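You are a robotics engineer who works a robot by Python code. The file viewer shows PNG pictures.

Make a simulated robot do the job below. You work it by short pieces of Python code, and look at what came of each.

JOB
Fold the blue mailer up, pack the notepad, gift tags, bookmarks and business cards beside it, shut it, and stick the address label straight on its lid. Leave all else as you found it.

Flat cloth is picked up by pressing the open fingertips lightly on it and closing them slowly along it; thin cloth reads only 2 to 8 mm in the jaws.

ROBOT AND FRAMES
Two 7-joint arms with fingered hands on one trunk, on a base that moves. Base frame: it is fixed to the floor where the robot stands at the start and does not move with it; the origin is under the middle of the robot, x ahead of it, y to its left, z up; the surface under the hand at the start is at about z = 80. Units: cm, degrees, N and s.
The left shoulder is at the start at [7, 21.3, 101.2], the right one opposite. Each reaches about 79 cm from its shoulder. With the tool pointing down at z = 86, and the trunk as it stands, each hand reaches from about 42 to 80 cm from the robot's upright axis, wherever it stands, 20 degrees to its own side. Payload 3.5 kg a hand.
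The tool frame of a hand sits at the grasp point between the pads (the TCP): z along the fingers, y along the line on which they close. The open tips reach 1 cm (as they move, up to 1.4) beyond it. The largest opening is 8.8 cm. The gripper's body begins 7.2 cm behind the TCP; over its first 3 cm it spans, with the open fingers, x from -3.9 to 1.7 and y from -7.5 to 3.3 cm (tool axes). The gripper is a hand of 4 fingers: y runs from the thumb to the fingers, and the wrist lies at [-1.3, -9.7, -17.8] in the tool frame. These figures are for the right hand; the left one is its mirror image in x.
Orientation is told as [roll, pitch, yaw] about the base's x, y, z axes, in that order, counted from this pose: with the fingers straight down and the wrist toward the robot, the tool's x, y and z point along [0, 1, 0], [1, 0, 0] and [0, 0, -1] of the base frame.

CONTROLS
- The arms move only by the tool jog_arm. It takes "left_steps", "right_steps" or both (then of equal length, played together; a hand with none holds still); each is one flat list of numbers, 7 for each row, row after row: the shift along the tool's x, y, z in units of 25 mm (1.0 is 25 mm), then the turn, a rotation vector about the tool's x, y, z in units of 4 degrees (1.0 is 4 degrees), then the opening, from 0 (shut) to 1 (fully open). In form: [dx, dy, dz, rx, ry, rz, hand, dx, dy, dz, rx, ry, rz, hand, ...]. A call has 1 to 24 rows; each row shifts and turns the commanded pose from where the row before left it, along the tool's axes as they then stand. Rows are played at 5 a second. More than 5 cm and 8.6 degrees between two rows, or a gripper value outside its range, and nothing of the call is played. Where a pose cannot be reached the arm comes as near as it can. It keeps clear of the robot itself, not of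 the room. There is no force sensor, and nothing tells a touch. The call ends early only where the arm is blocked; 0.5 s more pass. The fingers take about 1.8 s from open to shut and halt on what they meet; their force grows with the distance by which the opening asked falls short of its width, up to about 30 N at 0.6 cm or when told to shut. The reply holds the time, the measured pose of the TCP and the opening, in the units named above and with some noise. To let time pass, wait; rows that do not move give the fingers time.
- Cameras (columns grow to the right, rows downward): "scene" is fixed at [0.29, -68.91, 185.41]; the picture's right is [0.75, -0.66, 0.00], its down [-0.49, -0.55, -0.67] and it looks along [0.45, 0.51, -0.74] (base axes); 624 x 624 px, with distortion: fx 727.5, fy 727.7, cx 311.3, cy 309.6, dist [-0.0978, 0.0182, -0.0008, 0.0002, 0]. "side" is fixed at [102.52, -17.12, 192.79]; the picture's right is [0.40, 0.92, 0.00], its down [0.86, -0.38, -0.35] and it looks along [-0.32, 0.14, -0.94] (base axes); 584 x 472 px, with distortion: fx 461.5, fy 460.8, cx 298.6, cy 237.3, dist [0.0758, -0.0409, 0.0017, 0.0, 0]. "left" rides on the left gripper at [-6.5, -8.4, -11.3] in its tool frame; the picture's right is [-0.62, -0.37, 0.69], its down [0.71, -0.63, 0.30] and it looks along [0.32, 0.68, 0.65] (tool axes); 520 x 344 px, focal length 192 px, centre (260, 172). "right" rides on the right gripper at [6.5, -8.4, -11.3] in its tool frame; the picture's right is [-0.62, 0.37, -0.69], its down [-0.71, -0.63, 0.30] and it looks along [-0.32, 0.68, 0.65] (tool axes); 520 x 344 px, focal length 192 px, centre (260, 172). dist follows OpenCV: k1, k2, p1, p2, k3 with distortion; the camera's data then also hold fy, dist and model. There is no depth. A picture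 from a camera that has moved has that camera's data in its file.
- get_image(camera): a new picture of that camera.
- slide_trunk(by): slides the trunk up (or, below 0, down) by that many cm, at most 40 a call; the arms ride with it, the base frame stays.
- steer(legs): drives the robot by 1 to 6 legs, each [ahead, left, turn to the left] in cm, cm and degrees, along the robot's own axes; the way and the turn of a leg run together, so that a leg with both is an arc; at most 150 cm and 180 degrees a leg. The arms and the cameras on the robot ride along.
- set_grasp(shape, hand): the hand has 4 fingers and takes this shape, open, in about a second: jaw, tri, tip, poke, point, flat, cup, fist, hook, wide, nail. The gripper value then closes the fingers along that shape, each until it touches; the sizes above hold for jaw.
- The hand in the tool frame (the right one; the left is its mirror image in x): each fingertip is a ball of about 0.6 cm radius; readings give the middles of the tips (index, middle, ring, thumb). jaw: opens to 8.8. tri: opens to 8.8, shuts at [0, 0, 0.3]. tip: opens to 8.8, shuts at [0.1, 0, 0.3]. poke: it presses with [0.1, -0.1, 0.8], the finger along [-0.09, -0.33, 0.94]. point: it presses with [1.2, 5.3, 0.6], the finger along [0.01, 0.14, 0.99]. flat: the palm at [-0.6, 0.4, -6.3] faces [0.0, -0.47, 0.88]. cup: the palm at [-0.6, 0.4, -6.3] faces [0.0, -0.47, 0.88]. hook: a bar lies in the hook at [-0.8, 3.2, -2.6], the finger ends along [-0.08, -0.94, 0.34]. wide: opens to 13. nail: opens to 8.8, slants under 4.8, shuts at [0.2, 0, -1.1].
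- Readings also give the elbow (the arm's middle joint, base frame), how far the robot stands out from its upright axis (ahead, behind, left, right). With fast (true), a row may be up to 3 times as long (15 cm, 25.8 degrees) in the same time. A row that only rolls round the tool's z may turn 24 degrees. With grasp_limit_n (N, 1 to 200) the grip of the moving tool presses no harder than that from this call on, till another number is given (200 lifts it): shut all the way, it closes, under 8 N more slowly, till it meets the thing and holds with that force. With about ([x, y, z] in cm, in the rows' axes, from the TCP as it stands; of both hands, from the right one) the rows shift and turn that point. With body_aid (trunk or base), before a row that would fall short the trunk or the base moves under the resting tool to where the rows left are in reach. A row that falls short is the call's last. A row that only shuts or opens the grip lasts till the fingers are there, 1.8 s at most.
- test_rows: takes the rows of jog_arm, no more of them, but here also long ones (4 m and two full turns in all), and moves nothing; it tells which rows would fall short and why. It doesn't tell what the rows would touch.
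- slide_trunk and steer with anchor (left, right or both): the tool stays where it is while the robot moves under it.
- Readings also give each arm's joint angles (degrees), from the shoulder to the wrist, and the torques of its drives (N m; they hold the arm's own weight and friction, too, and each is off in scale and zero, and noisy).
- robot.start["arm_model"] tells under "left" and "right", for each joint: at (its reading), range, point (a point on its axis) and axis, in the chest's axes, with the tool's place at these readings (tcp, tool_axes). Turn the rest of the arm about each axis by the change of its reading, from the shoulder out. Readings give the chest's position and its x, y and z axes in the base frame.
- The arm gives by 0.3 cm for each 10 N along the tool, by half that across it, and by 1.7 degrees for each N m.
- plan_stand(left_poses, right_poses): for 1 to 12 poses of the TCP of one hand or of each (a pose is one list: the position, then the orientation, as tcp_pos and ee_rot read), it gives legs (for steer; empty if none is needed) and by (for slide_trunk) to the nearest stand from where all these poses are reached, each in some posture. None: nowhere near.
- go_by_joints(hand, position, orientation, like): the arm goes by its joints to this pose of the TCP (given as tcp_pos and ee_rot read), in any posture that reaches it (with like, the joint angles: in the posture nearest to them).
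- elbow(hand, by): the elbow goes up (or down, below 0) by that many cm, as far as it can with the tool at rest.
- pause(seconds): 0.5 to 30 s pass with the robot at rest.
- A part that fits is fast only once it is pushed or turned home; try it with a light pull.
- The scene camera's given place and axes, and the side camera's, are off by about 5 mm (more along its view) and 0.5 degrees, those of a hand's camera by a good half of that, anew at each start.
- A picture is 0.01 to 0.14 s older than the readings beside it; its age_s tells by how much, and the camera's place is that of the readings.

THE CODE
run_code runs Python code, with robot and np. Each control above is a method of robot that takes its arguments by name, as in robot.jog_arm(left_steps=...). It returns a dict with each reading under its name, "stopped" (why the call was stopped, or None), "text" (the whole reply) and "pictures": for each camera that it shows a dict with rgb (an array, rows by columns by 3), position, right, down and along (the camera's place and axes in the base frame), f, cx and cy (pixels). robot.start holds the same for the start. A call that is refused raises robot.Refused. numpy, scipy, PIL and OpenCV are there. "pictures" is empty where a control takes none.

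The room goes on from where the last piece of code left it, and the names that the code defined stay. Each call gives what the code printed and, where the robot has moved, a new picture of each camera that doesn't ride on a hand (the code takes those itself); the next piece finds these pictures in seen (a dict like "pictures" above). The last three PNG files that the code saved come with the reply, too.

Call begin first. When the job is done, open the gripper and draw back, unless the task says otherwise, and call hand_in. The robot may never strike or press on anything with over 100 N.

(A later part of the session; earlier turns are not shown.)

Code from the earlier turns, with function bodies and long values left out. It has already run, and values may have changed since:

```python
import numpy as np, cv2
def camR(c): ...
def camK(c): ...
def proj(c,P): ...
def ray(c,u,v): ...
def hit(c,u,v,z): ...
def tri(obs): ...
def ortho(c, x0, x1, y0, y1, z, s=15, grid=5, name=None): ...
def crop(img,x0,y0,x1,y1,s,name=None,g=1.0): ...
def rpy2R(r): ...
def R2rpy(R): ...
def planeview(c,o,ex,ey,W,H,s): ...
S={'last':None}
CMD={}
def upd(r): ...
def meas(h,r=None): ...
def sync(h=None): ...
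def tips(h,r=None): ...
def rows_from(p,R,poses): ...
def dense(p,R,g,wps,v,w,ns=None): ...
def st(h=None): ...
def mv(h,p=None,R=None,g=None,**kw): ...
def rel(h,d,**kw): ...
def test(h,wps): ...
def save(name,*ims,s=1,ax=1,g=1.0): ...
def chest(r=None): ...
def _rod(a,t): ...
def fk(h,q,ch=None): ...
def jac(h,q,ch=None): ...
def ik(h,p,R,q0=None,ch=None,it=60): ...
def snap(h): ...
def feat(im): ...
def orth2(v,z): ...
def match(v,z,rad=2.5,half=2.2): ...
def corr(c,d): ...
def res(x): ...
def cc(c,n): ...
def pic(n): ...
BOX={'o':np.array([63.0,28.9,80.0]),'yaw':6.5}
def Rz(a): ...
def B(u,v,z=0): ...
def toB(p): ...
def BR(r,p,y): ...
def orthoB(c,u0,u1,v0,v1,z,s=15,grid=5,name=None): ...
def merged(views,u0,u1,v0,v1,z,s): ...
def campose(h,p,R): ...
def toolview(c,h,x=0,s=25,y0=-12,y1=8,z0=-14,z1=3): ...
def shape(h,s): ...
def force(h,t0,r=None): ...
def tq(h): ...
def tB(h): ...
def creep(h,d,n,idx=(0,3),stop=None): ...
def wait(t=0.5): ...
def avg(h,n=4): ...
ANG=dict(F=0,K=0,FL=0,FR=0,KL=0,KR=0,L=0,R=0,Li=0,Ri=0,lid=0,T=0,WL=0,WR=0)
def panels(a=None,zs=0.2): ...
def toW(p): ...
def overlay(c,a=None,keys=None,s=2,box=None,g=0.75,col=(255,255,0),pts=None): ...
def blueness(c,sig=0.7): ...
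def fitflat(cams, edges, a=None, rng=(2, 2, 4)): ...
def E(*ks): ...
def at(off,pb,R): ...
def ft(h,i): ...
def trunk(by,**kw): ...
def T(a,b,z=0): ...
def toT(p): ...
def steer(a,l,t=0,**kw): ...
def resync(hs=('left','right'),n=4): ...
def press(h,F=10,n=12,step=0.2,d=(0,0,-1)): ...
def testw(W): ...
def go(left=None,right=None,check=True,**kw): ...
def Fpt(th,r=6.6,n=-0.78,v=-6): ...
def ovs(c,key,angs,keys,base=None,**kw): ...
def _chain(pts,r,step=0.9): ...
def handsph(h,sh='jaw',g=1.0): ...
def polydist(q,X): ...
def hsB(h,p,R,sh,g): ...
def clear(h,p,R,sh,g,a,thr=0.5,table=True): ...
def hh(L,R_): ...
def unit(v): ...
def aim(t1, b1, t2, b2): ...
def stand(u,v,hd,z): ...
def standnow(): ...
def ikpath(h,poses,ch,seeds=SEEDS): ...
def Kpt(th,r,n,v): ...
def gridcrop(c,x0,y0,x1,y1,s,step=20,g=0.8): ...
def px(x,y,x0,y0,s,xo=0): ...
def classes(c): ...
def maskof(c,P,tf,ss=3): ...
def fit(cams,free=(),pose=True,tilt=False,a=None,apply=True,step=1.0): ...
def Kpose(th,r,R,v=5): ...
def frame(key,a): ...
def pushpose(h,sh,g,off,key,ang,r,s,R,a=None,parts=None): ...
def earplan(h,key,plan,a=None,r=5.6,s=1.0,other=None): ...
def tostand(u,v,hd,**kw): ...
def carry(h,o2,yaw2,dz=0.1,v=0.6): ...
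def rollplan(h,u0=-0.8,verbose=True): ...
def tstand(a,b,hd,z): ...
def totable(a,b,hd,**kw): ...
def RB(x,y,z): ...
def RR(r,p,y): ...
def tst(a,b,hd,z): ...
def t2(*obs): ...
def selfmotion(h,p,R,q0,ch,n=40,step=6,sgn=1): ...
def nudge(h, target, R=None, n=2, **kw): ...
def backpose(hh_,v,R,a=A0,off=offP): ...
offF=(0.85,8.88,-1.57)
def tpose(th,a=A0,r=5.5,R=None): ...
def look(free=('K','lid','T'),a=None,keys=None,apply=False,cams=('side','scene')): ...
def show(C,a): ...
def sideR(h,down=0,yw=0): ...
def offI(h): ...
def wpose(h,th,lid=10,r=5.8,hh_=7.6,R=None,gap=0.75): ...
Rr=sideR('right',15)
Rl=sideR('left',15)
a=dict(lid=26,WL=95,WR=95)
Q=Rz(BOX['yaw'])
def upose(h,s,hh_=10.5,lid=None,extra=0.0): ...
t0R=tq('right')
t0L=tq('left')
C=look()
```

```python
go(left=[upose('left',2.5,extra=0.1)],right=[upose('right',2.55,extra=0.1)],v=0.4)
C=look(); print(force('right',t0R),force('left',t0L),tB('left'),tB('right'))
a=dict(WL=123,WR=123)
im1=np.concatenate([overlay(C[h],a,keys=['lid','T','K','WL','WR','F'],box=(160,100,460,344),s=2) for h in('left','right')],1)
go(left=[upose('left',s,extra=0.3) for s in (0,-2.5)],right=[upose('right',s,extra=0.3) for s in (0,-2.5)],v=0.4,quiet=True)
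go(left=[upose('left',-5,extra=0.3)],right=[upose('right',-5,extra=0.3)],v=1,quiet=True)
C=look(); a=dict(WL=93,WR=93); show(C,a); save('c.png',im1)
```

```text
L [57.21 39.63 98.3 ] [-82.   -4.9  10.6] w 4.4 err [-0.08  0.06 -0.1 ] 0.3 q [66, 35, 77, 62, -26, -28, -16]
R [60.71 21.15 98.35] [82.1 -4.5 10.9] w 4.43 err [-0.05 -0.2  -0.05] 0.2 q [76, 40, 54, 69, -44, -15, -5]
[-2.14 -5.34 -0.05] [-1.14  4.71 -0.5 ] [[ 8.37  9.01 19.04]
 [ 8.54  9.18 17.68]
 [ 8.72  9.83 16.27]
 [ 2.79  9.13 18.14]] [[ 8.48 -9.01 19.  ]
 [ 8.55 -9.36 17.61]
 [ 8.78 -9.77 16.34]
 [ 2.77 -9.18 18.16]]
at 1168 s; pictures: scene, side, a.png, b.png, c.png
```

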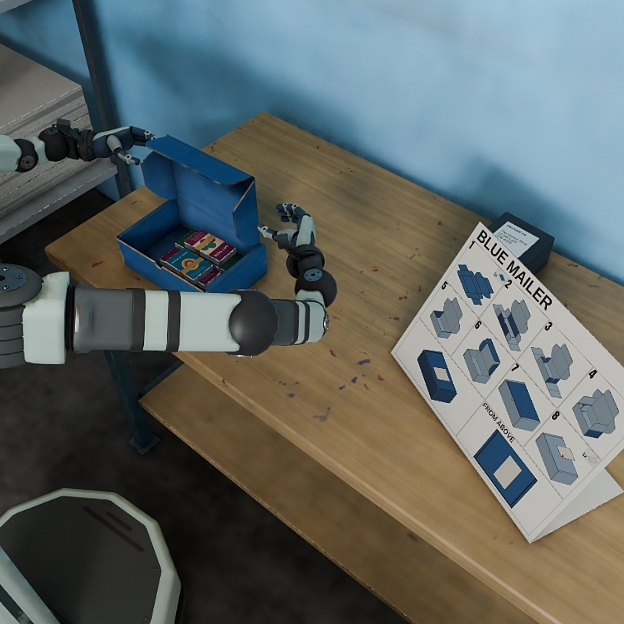

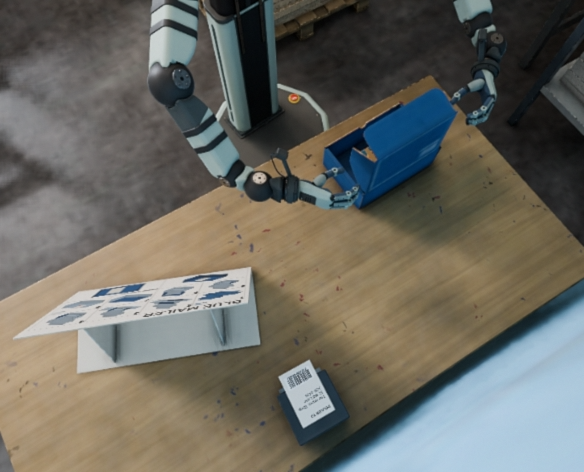

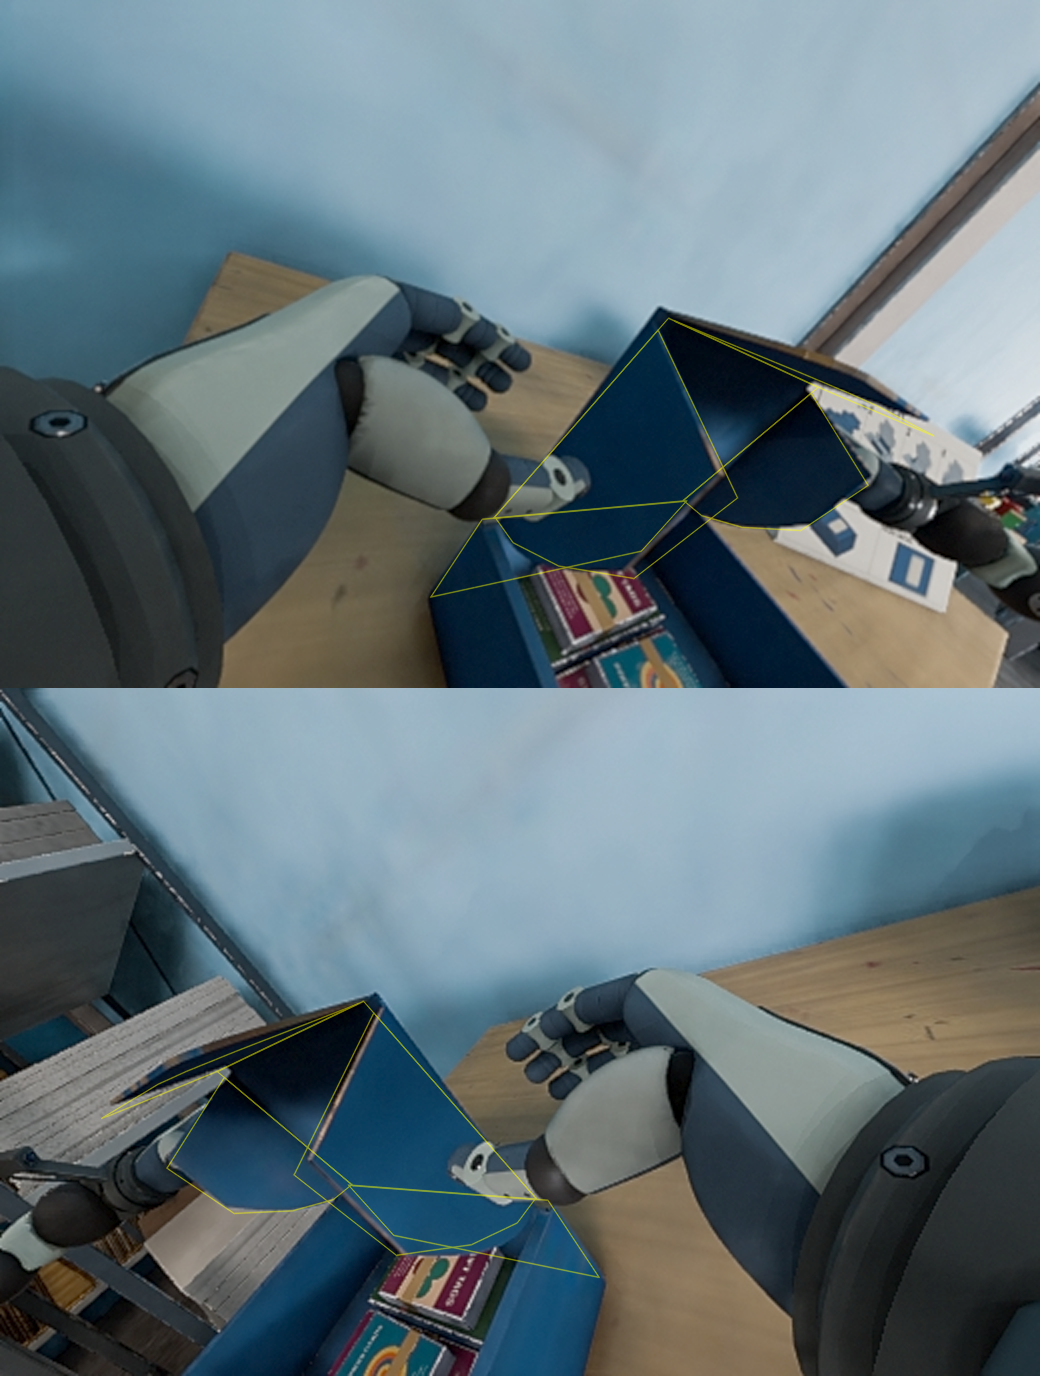

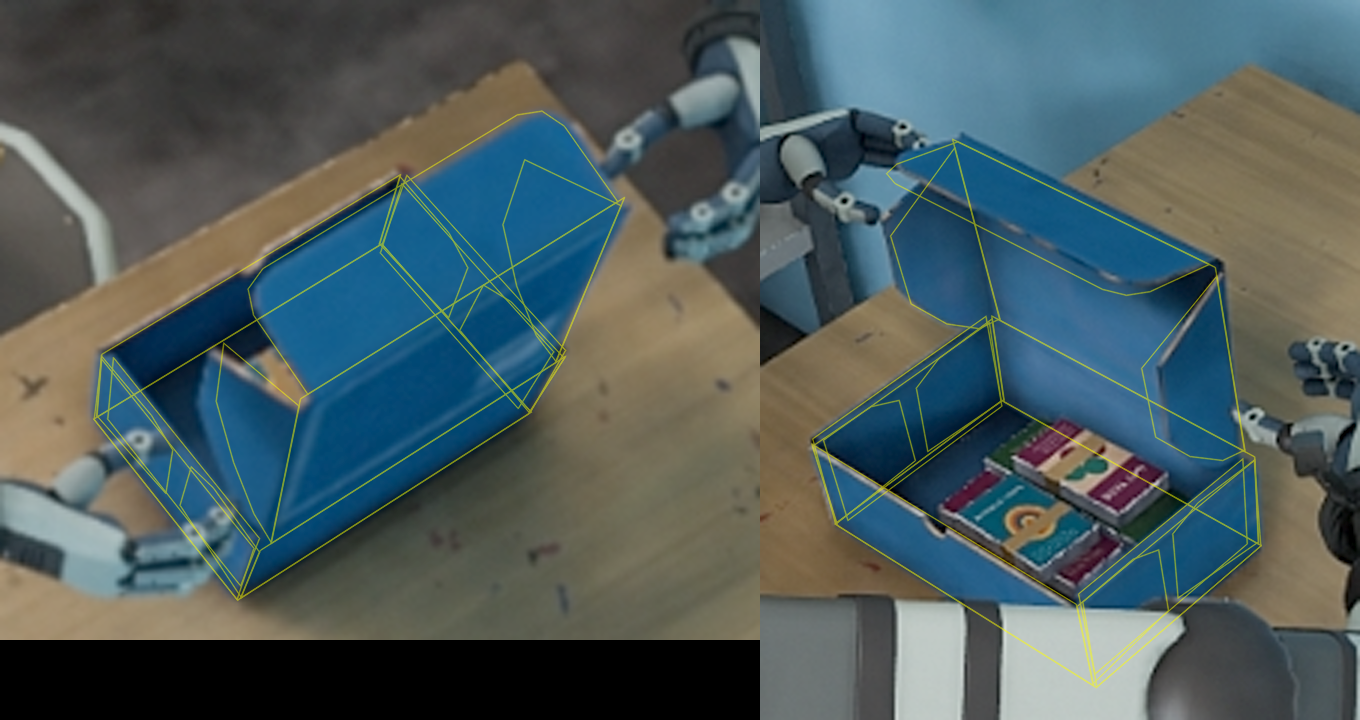

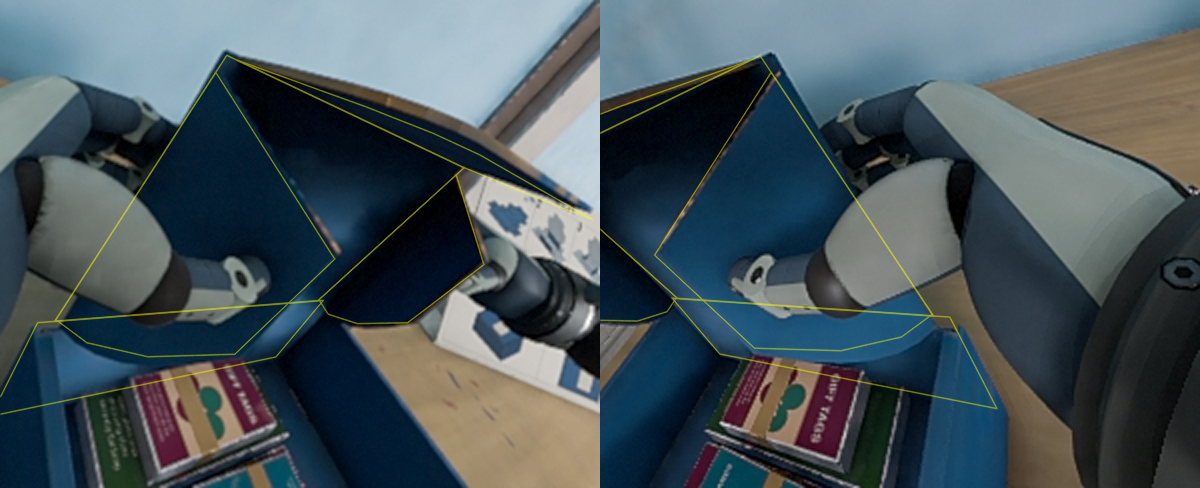

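```python
go(left=[upose('left',s,extra=e) for s,e in ((-1,0.6),(1,0.4))],right=[upose('right',s,extra=e) for s,e in ((-1,0.6),(1,0.4))],v=0.8,quiet=True)
go(left=[upose('left',3.5,extra=0.1)],right=[upose('right',3.6,extra=0.1)],v=0.4)
C=look(); print(tB('left'),tB('right'))
a=dict(WL=132,WR=132)
im1=np.concatenate([overlay(C[h],a,keys=['lid','T','K','WL','WR','F'],box=(160,100,460,344),s=2) for h in('left','right')],1)
go(left=[upose('left',s,extra=0.1) for s in (0,-2)],right=[upose('right',s,extra=0.1) for s in (0,-2)],v=0.4,quiet=True)
go(left=[upose('left',-6,extra=0.3)],right=[upose('right',-6,extra=0.3)],v=1,quiet=True)
C=look(); a=dict(WL=93,WR=93,lid=4,T=70); show(C,a); save('c.png',im1)
```

```text
L [57.4  38.78 98.45] [-82.2  -4.9  10.6] w 4.48 err [-0.07  0.19  0.05] 0.4 q [66, 34, 78, 63, -25, -27, -18]
R [60.53 22.33 98.23] [82.1 -4.5 10.9] w 4.44 err [-0.04 -0.06 -0.17] 0.2 q [75, 39, 55, 69, -43, -14, -6]
[[ 8.6   8.13 19.16]
 [ 8.57  8.31 17.83]
 [ 8.74  8.95 16.42]
 [ 2.79  8.29 18.21]] [[ 8.53 -7.82 18.88]
 [ 8.6  -8.17 17.49]
 [ 8.83 -8.58 16.22]
 [ 2.76 -8.05 18.01]]
at 1178 s; pictures: scene, side, a.png, b.png, c.png
```

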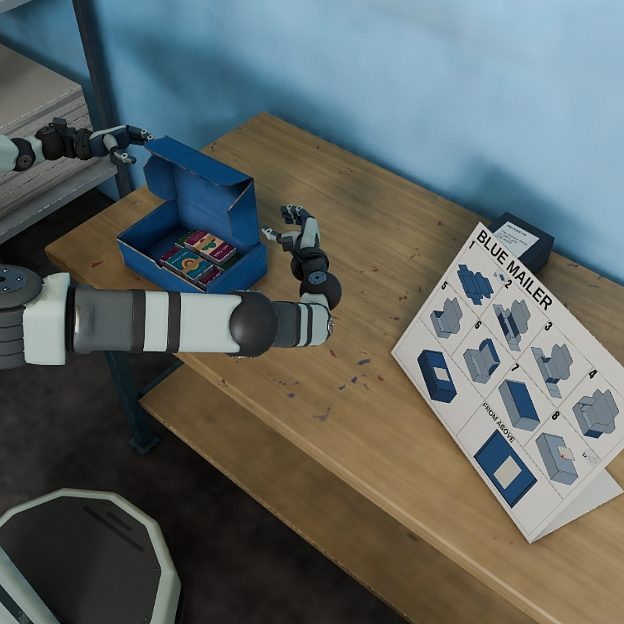

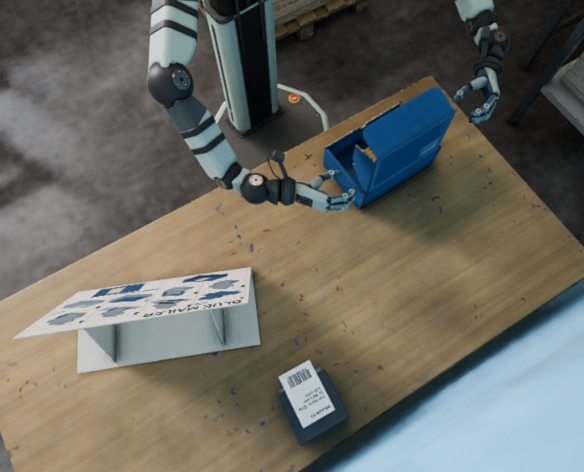

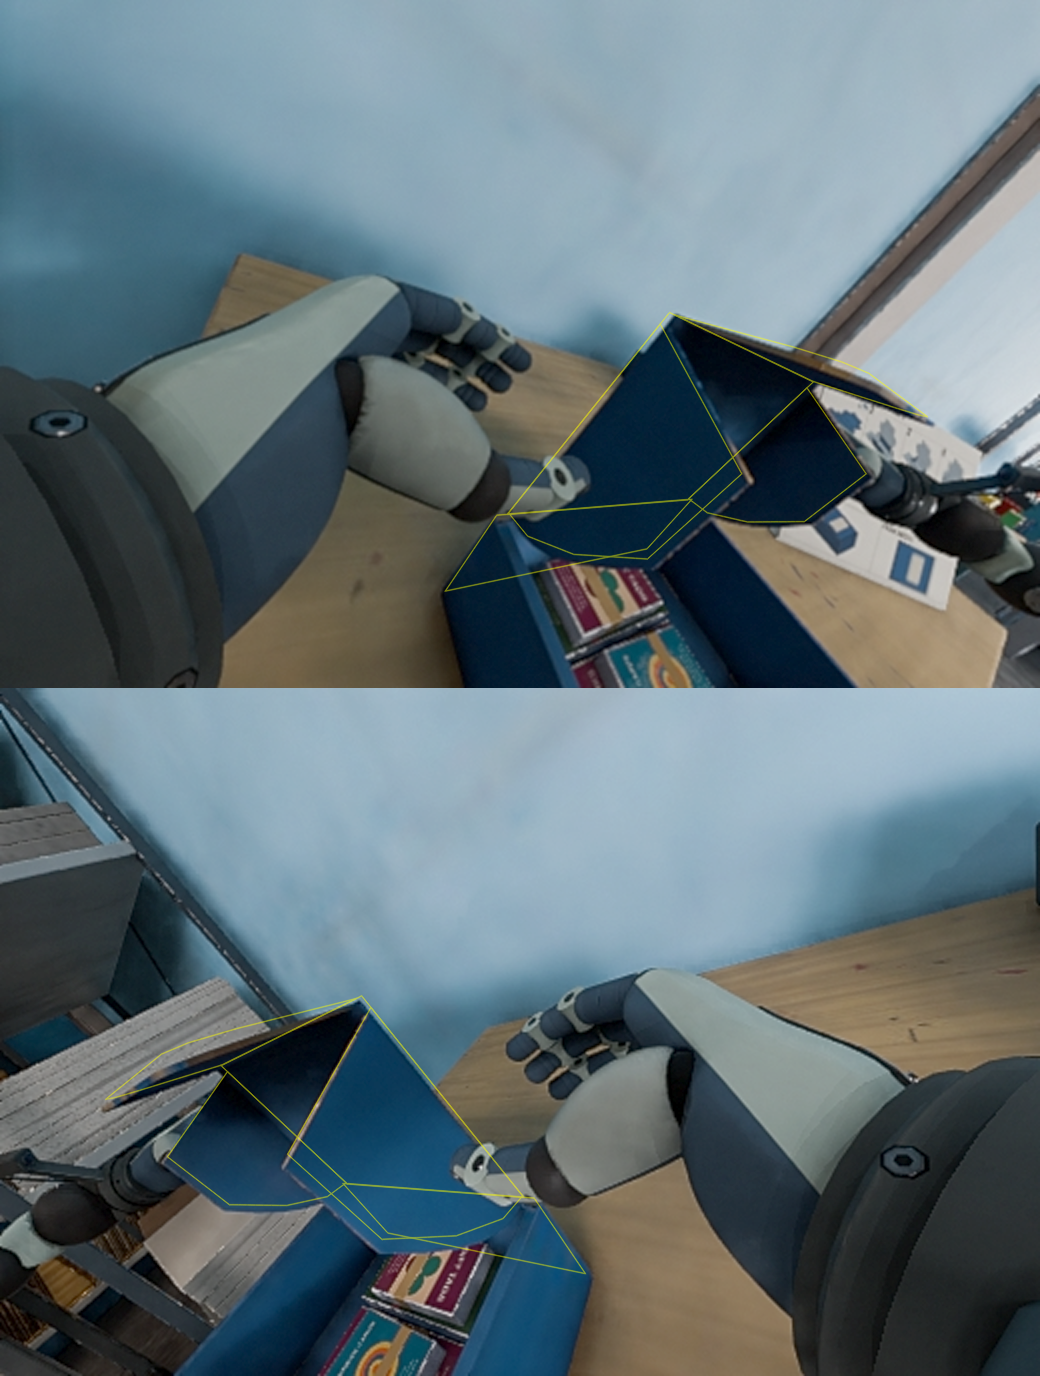

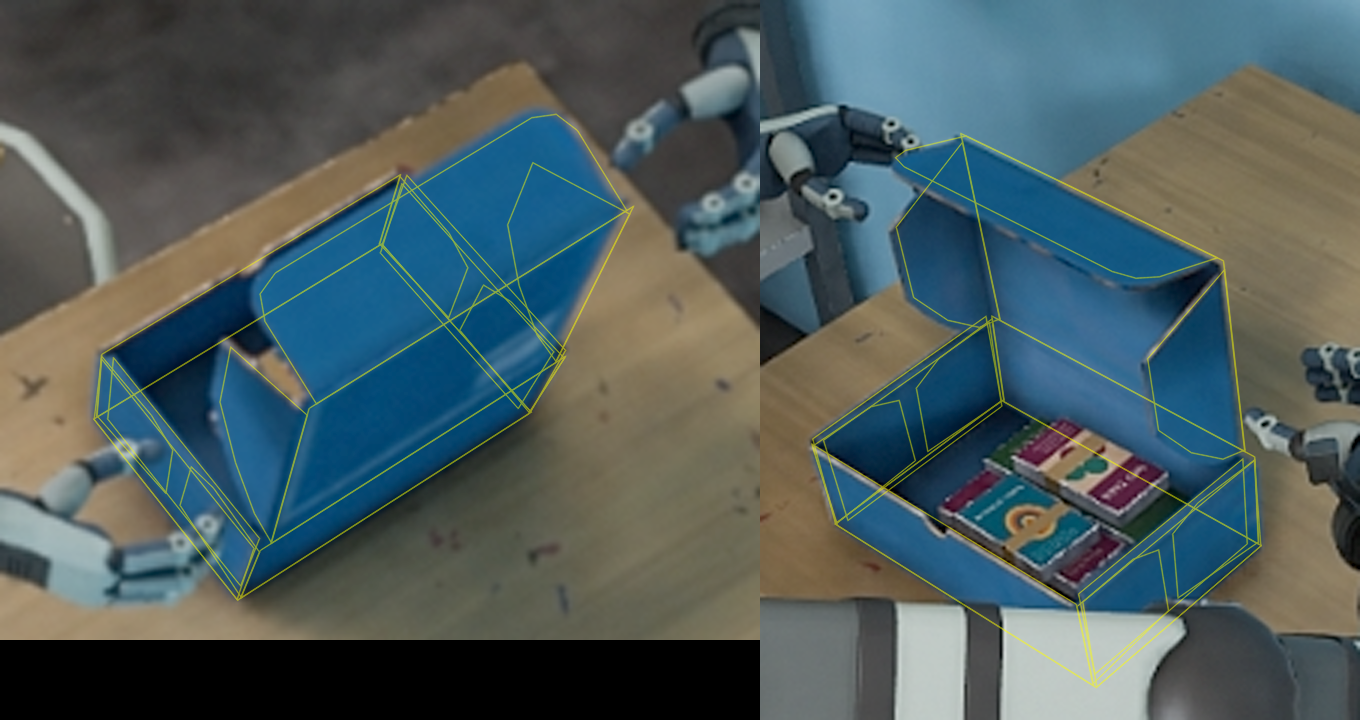

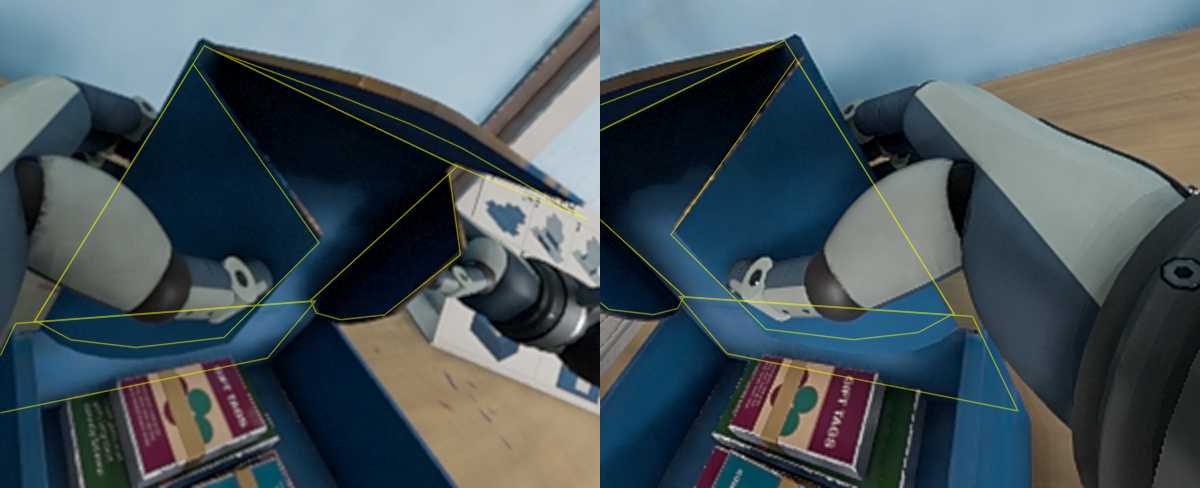

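```python
ANG.update(lid=5.3,T=73,WL=93,WR=93)
def cpose(lid,th,r=4.5,hf=13.5,K=None,gf=0.75,gt=0.75,v=0.3):
    a={'lid':lid,'T':th}
    if K: a['K']=K
    o,e,d,n=frame('lid',a); pf=o+d*hf-n*gf
    o,e,d,n=frame('T',a); pt=o+d*r-n*gt
    D=np.linalg.norm(pf-pt); R=aim((0,1,0),pf-pt,(1,0,0),(0,1,0))
    return at((0,0,0.3),(pf+pt)/2+[0,v,0],R),R,(D-1.2)/8.8
for lid,th in ((5,70),(8,85),(25,88),(50,88),(56,102),(66,102),(72,100)):
    p,R,g=cpose(lid,th); print(lid,th,toB(p),R2rpy(R).round(),round(g,2),clear('right',p,R,'jaw',g,{'lid':lid,'T':th},0.5),'tip',panels({'lid':lid,'T':th})['T'][3][[0,2]])
p,R,g=cpose(5,68,gf=1.4,gt=1.2)
W=[(B(0,-24,24),Rr,0.7),(B(2,-16,32),R,0.7),(p-R[:,2]*6,R,g),(p,R,g)]
print(testw({'right':W+[cpose(l,t) for l,t in ((8,85),(25,88),(50,88),(66,102),(72,100))]}))
```

```text
5 70 [ 6.29  0.3  24.03] [-0. 42. 11.] 0.62 lid:midtip0.0,idxtip0.0,ringtip0.2 T:thumbtip0.1 tip [ 0.75 26.14]
8 85 [ 5.25  0.3  23.35] [ 0. 29. 11.] 0.58 lid:midtip0.0,idxtip0.0,ringtip0.2 T:thumbtip0.1 tip [-0.4  23.83]
25 88 [ 0.92  0.3  21.61] [ 0. 10. 11.] 0.57 lid:midtip-0.0,idxtip0.0,ringtip0.2 T:thumbtip0.1 tip [-4.5  20.18]
50 88 [-4.1   0.3  17.13] [  0. -15.  11.] 0.57 lid:midtip-0.0,idxtip-0.0,ringtip0.2 T:thumbtip0.1 tip [-8.4  13.54]
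56 102 [-4.6   0.3  15.37] [  0. -31.  11.] 0.52 lid:idxtip0.0,midtip0.0,ringtip0.1 T:thumbtip0.1 tip [-7.37 10.83]
66 102 [-5.67  0.3  12.98] [  0. -41.  11.] 0.52 lid:midtip0.0,idxtip0.0,ringtip0.1 T:thumbtip0.1 tip [-7.61  8.02]
72 100 [-6.18  0.3  11.5 ] [ -0. -45.  11.] 0.53 lid:midtip0.0,idxtip0.0,ringtip0.1 T:thumbtip0.1 tip [-7.77  6.38]
right hand would fall short: row 3, 4, 5, 8, 9 (row 3: the arm is stretched; short by 14.1 cm and 0.0 degrees; another posture of the arm reaches the last pose; with body_aid the robot looks for a place from which the rows are in reach)
at 1178 s; pictures: scene, side
```

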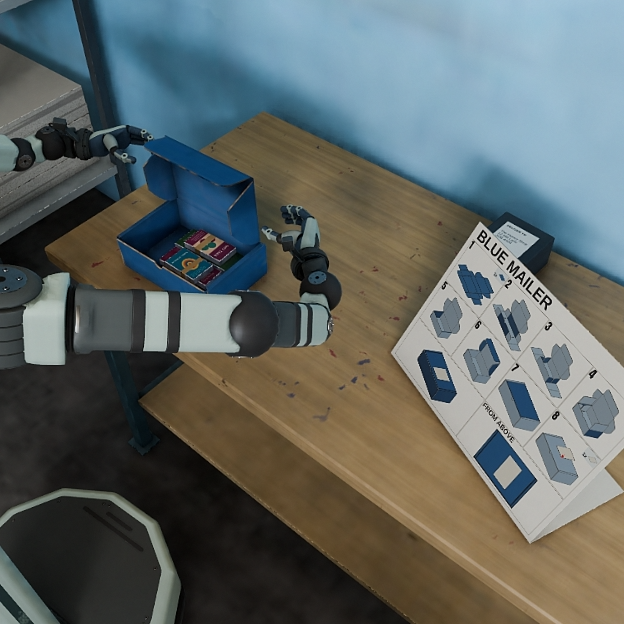

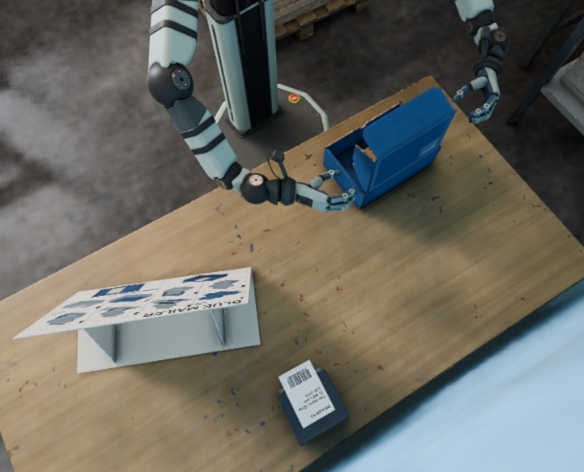

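```python
def cp(lid,th,**k): 
    k.setdefault('hf',14.3); return cpose(lid,th,**k)
p,R,g=cp(6,82,gf=1.3); print(R2rpy(R),toB(p))
RB_=BR(0,52,0); pb=at(offF,(9.4,1,6.0),RB_)
PR=[(p+[0,0,6],R),(p,R)]+[cp(l,t)[:2] for l,t in ((25,88),(50,88),(56,102),(66,102),(72,100))]
PL=[(pb+[0,0,12],RB_),(pb,RB_)]
for stn in ((-56,0,0,122),(-50,0,0,122),(-50,0,0,116),(-47,0,0,120),(-50,5,0,120),(-50,-4,-10,120)):
    ch=stand(*stn)
    e1,m1,Q1=ikpath('right',PR,ch); e2,m2,Q2=ikpath('left',PL,ch)
    print(stn,'R',round(e1,2),round(m1),Q1[[0,-1]].round().tolist(),'L',round(e2,2),round(m2),Q2[-1].round().tolist())
for l,t in ((50,88),(66,102)):
    p2,R2,g2=cp(l,t); print(clear('left',pb,RB_,'flat',1,{'lid':l,'T':t},1.5),hh((pb,RB_,'flat',1),(p2,R2,'jaw',g2)))
```

```text
[ 0.  24.5 10.8] [ 6.02  0.3  24.01]
(-56, 0, 0, 122) R 48.23 0 [[116.0, -20.0, 2.0, 32.0, -7.0, -70.0, 27.0], [77.0, -23.0, 4.0, 99.0, 84.0, 26.0, 119.0]] L 7.39 6 [83.0, -13.0, 1.0, 8.0, -50.0, -88.0, 62.0]
(-50, 0, 0, 122) R 60.23 0 [[132.0, -15.0, 25.0, 64.0, 25.0, -53.0, 5.0], [78.0, -23.0, 23.0, 105.0, 84.0, -4.0, 123.0]] L 0.03 6 [86.0, -17.0, 1.0, 16.0, -22.0, -84.0, 39.0]
(-50, 0, 0, 116) R 45.42 0 [[133.0, -16.0, 30.0, 53.0, 40.0, -62.0, -8.0], [99.0, -23.0, 30.0, 116.0, 84.0, 12.0, 124.0]] L 0.03 6 [100.0, -17.0, 5.0, 31.0, -23.0, -82.0, 40.0]
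(-47, 0, 0, 120) R 55.62 0 [[135.0, -10.0, 39.0, 70.0, 44.0, -48.0, -5.0], [85.0, -23.0, 29.0, 109.0, 84.0, -3.0, 126.0]] L 0.0 6 [105.0, -17.0, 19.0, 49.0, 21.0, -68.0, 5.0]
(-50, 5, 0, 120) R 54.58 0 [[138.0, -11.0, 18.0, 71.0, 15.0, -53.0, 8.0], [85.0, -23.0, 25.0, 116.0, 84.0, -1.0, 129.0]] L 1.62 0 [86.0, -23.0, 5.0, 11.0, -1.0, -88.0, 26.0]
(-50, -4, -10, 120) R 75.44 0 [[125.0, -23.0, 14.0, 38.0, -2.0, -69.0, 27.0], [75.0, -23.0, 25.0, 97.0, 84.0, -9.0, 125.0]] L 0.0 22 [108.0, 0.0, 21.0, 59.0, 33.0, -61.0, -8.0]
K:ring-0.4,idx-0.3,ringtip-0.3 lid:ring-0.4,idx-0.3,mid-0.2 (np.float64(6.8), 'palm', 'idx')
K:ring-0.4,idx-0.3,ringtip-0.3 lid:ring-0.4,idx-0.3,mid-0.2 (np.float64(9.7), 'thumb', 'mid')
at 1178 s; pictures: none, as the robot has not moved
```

```python
def cpose(lid,th,r=4.5,hf=14.0,K=None,gf=0.75,gt=0.75,vt=-2.0,dv=3.5):
    a={'lid':lid,'T':th}
    if K: a['K']=K
    o,e,d,nl=frame('lid',a); pf=o+d*hf-nl*gf+[0,vt+dv,0]
    o,e,d,n=frame('T',a); pt=o+d*r-n*gt+[0,vt,0]
    y=pf-pt; x=np.cross(y,nl); x*=np.sign(x[1])
    D=np.linalg.norm(y); R=aim((0,1,0),y,(1,0,0),x)
    return at((0,0,0.3),(pf+pt)/2,R),R,(D-1.2)/8.8
RB_=BR(0,46,-12); pb=at(offF,(9.4,1.5,6.3),RB_)
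PL=[(pb+[0,0,12],RB_),(pb,RB_)]
for dv in (2,3.5):
    p,R,g=cpose(6,82,gf=1.3,hf=14.4,dv=dv*0.5)
    L=[cpose(l,t,dv=dv*k,hf=hf) for l,t,k,hf in ((25,88,.7,14.2),(50,88,1,13.7),(56,102,1,13.5),(66,102,1,13.5),(72,100,1,13.5))]
    print(dv,[R2rpy(x[1]).round().tolist() for x in [(p,R)]+L],[round(x[2],2) for x in L])
    PR=[(p+[0,0,6],R),(p,R)]+[x[:2] for x in L]
    for stn in ((-52,0,0,122),(-49,0,0,119),(-49,3,0,119)):
        ch=stand(*stn)
        e1,m1,Q1=ikpath('right',PR,ch); e2,m2,Q2=ikpath('left',PL,ch)
        print(stn,'R',round(e1,2),round(m1),Q1[[0,-1]].round().tolist(),'L',round(e2,2),round(m2),Q2[-1].round().tolist())
for l,t in ((50,88),(66,102)):
    p2,R2,g2=cpose(l,t,hf=13.5); print(clear('left',pb,RB_,'flat',1,{'lid':l,'T':t},1.5),'|',clear('right',p2,R2,'jaw',g2,{'lid':l,'T':t},1),hh((pb,RB_,'flat',1),(p2,R2,'jaw',g2)))
```

```text
2 [[20.0, 23.0, 21.0], [25.0, 4.0, 24.0], [22.0, -16.0, 30.0], [26.0, -29.0, 33.0], [21.0, -38.0, 35.0], [17.0, -42.0, 37.0]] [np.float64(0.55), np.float64(0.6), np.float64(0.56), np.float64(0.56), np.float64(0.57)]
(-52, 0, 0, 122) R 0.0 23 [[123.0, 5.0, 45.0, 64.0, 36.0, -44.0, -12.0], [74.0, 35.0, 42.0, 113.0, -60.0, 29.0, -109.0]] L 0.0 5 [94.0, -18.0, -5.0, 30.0, -22.0, -72.0, 26.0]
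(-49, 0, 0, 119) R 0.0 15 [[138.0, -1.0, 21.0, 77.0, -2.0, -46.0, 17.0], [76.0, 37.0, 39.0, 124.0, -65.0, 32.0, -118.0]] L 0.0 7 [107.0, -16.0, 25.0, 50.0, 37.0, -61.0, -20.0]
(-49, 3, 0, 119) R 0.0 13 [[140.0, 1.0, 17.0, 79.0, -6.0, -46.0, 16.0], [79.0, 41.0, 35.0, 125.0, -65.0, 28.0, -116.0]] L 0.01 2 [106.0, -21.0, 19.0, 47.0, 26.0, -65.0, -9.0]
3.5 [[33.0, 23.0, 27.0], [38.0, 4.0, 33.0], [31.0, -14.0, 42.0], [33.0, -26.0, 46.0], [26.0, -34.0, 49.0], [21.0, -37.0, 51.0]] [np.float64(0.59), np.float64(0.67), np.float64(0.63), np.float64(0.63), np.float64(0.64)]
(-52, 0, 0, 122) R 0.0 30 [[119.0, 12.0, 49.0, 66.0, 27.0, -45.0, -10.0], [82.0, 38.0, 43.0, 107.0, -39.0, 9.0, -92.0]] L 0.0 5 [94.0, -18.0, -5.0, 30.0, -22.0, -72.0, 26.0]
(-49, 0, 0, 119) R 0.0 24 [[133.0, 8.0, 26.0, 78.0, -6.0, -45.0, 15.0], [96.0, 29.0, 21.0, 117.0, -56.0, 18.0, -89.0]] L 0.0 7 [107.0, -16.0, 25.0, 50.0, 37.0, -61.0, -20.0]
(-49, 3, 0, 119) R 0.0 23 [[135.0, 11.0, 23.0, 79.0, -8.0, -46.0, 13.0], [98.0, 34.0, 19.0, 117.0, -56.0, 13.0, -90.0]] L 0.01 2 [106.0, -21.0, 19.0, 47.0, 26.0, -65.0, -9.0]
K:idx-0.7,idxtip-0.7,mid-0.3 lid:idx-0.8,mid-0.3,ring-0.2 | lid:midtip-0.0,idxtip0.0,ringtip0.2 T:thumbtip0.1,thumb0.9 (np.float64(2.3), 'cam', 'palm')
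K:idx-0.7,idxtip-0.7,mid-0.3 lid:idx-0.8,mid-0.3,ring-0.2 | lid:idxtip-0.0,midtip0.0,ringtip0.2 T:thumbtip0.0,thumb0.5,palm1.0 (np.float64(5.4), 'thumb', 'ring')
at 1178 s; pictures: none, as the robot has not moved
```

```python
Q=Rz(BOX['yaw'])
go(left=[(B(-2,25,20),Rl,0.5)],right=[(B(-2,-25,24),Rr,0.7)],v=2.5)
tostand(-50,0,0,anchor='both'); resync(n=3)
DV=2.5
p,R,g=cpose(5.3,66,gf=1.5,gt=1.0,hf=14.5,dv=1.2,r=4.3); print(R2rpy(R),g)
p,R,g=cpose(5.3,82,gf=1.4,hf=14.5,dv=1.2,r=4.3); print(R2rpy(R),g,toB(p))
go(right=[(B(0,-20,33),BR(35,10,10),g),(p+[0,0,7],R,g),(p+[0,0,3],R,g)],v=2.5)
print(tB('right'),clear('right',*CMD['right'],'jaw',g,{},2))
C=look(); show(C,{})
```

```text
L [ 46.66  53.48 100.16] [-75.1   0.1  10.9] w 4.37 err [-0.06 -0.06  0.16] 0.2 q [74, 63, 72, 79, -17, -37, -20]
R [ 55.9    4.25 104.  ] [75.2  0.1 10.8] w 6.04 err [-0.19 -0.18  0.  ] 0.2 q [101, 72, 40, 92, -27, -29, -13]
leg [6.66 1.41] -3.1999999999999993 ends at table a,b [-33.44 -32.58]
steer None [3.86, 19.82, 11.2]
[-50.3   0.    0.4 123. ]
[19.9  35.66 23.67] 0.6172610889050195
[25.03 23.34 22.67] 0.585531433682984 [ 6.36 -1.5  24.11]
R [ 59.84  28.9  107.29] [24.9 23.3 22.8] w 5.12 err [-0.06 -0.17  0.18] 0.2 q [120, 13, 49, 75, 34, -34, -11]
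[[ 8.93 -0.51 26.01]
 [ 8.99 -1.79 25.41]
 [ 9.25 -3.17 25.1 ]
 [ 3.37 -2.14 28.24]] lid:ringtip1.2,midtip1.2,idxtip1.6 T:ringtip1.2,midtip1.2,idxtip1.6
at 1188 s; pictures: scene, side, a.png, b.png
```

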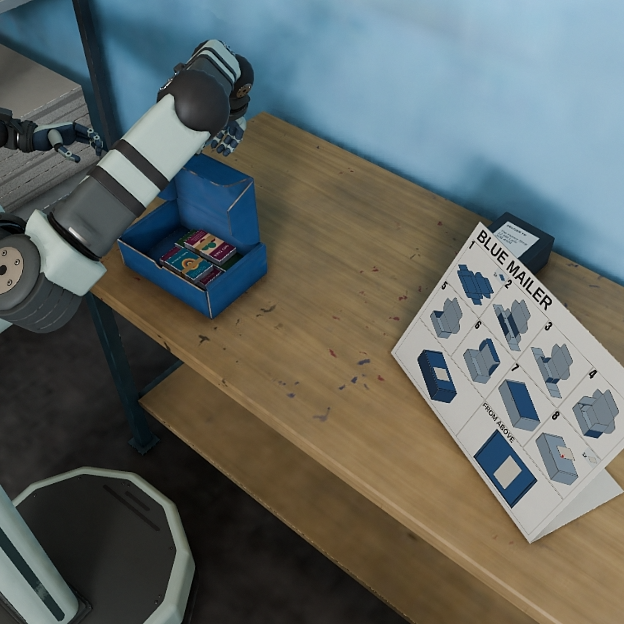

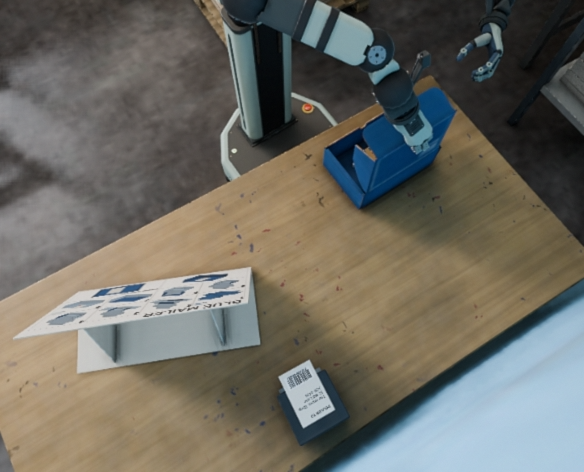

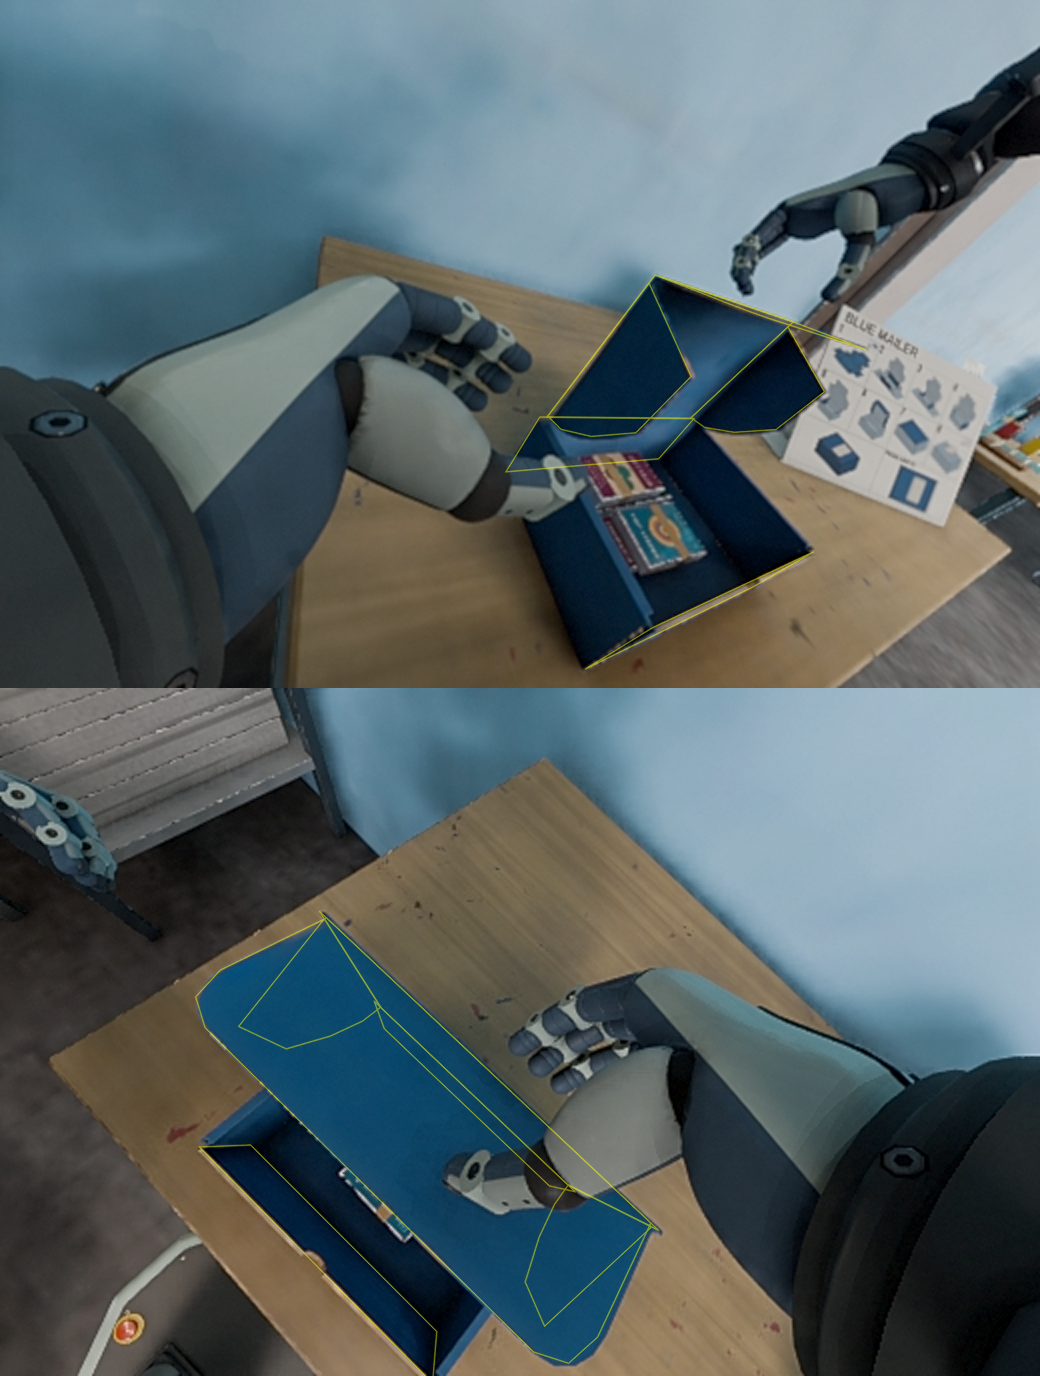

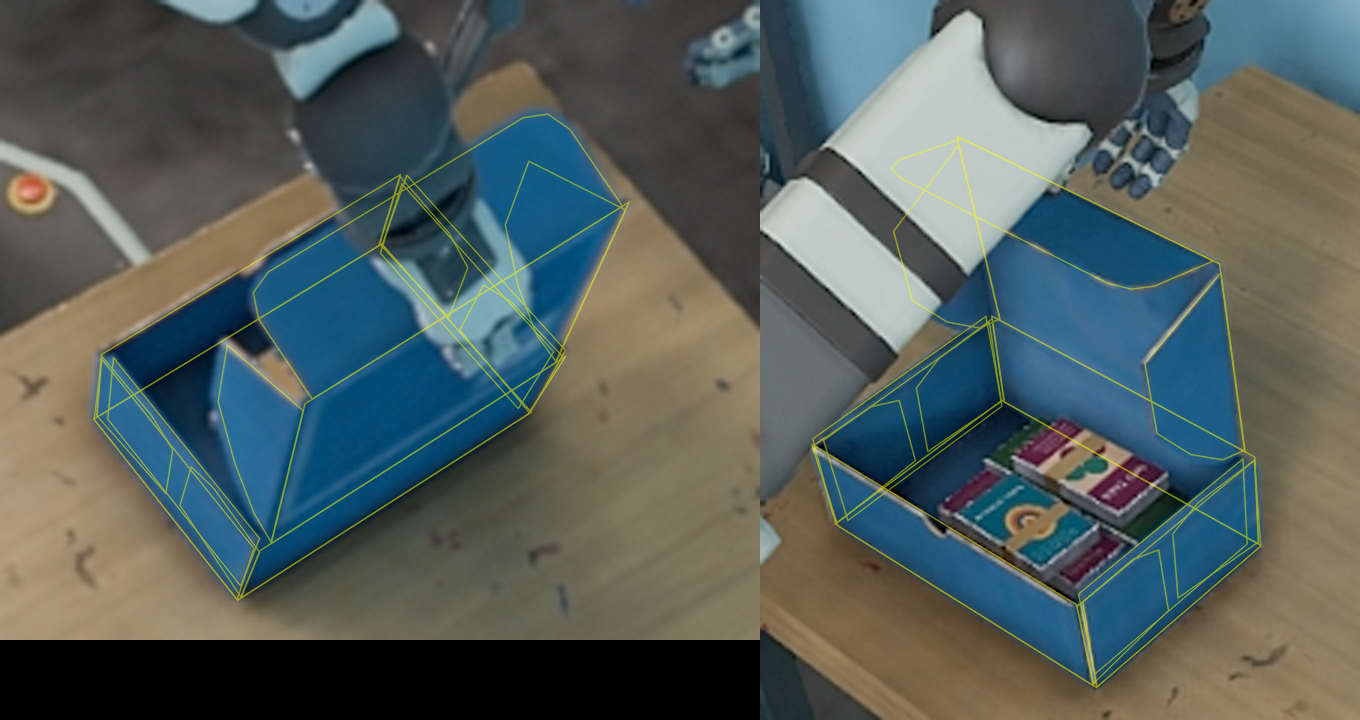

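```python
go(right=[(p,R,g)],v=0.7,quiet=True); t0R=tq('right')
go(right=[cpose(l,t,hf=hf,dv=dv) for l,t,hf,dv in ((10,88,14.4,1.3),(17,90,14.3,1.5),(25,90,14.2,1.8),(33,90,14.1,2.0))],v=0.5,w=3)
C=look(); print(force('right',t0R),tB('right'))
show(C,dict(lid=32,T=88))
```

```text
R [ 52.57  28.12 100.59] [31.2 -4.  29.6] w 5.17 err [-0.03  0.08  0.03] 0.0 q [114, 34, 47, 114, 9, 13, -27]
[-0.54 -5.64  4.57] [[ 1.84  0.55 20.73]
 [ 2.22 -0.61 20.06]
 [ 2.6  -1.95 19.54]
 [-4.08 -1.8  20.15]]
at 1193 s; pictures: scene, side, a.png, b.png
```

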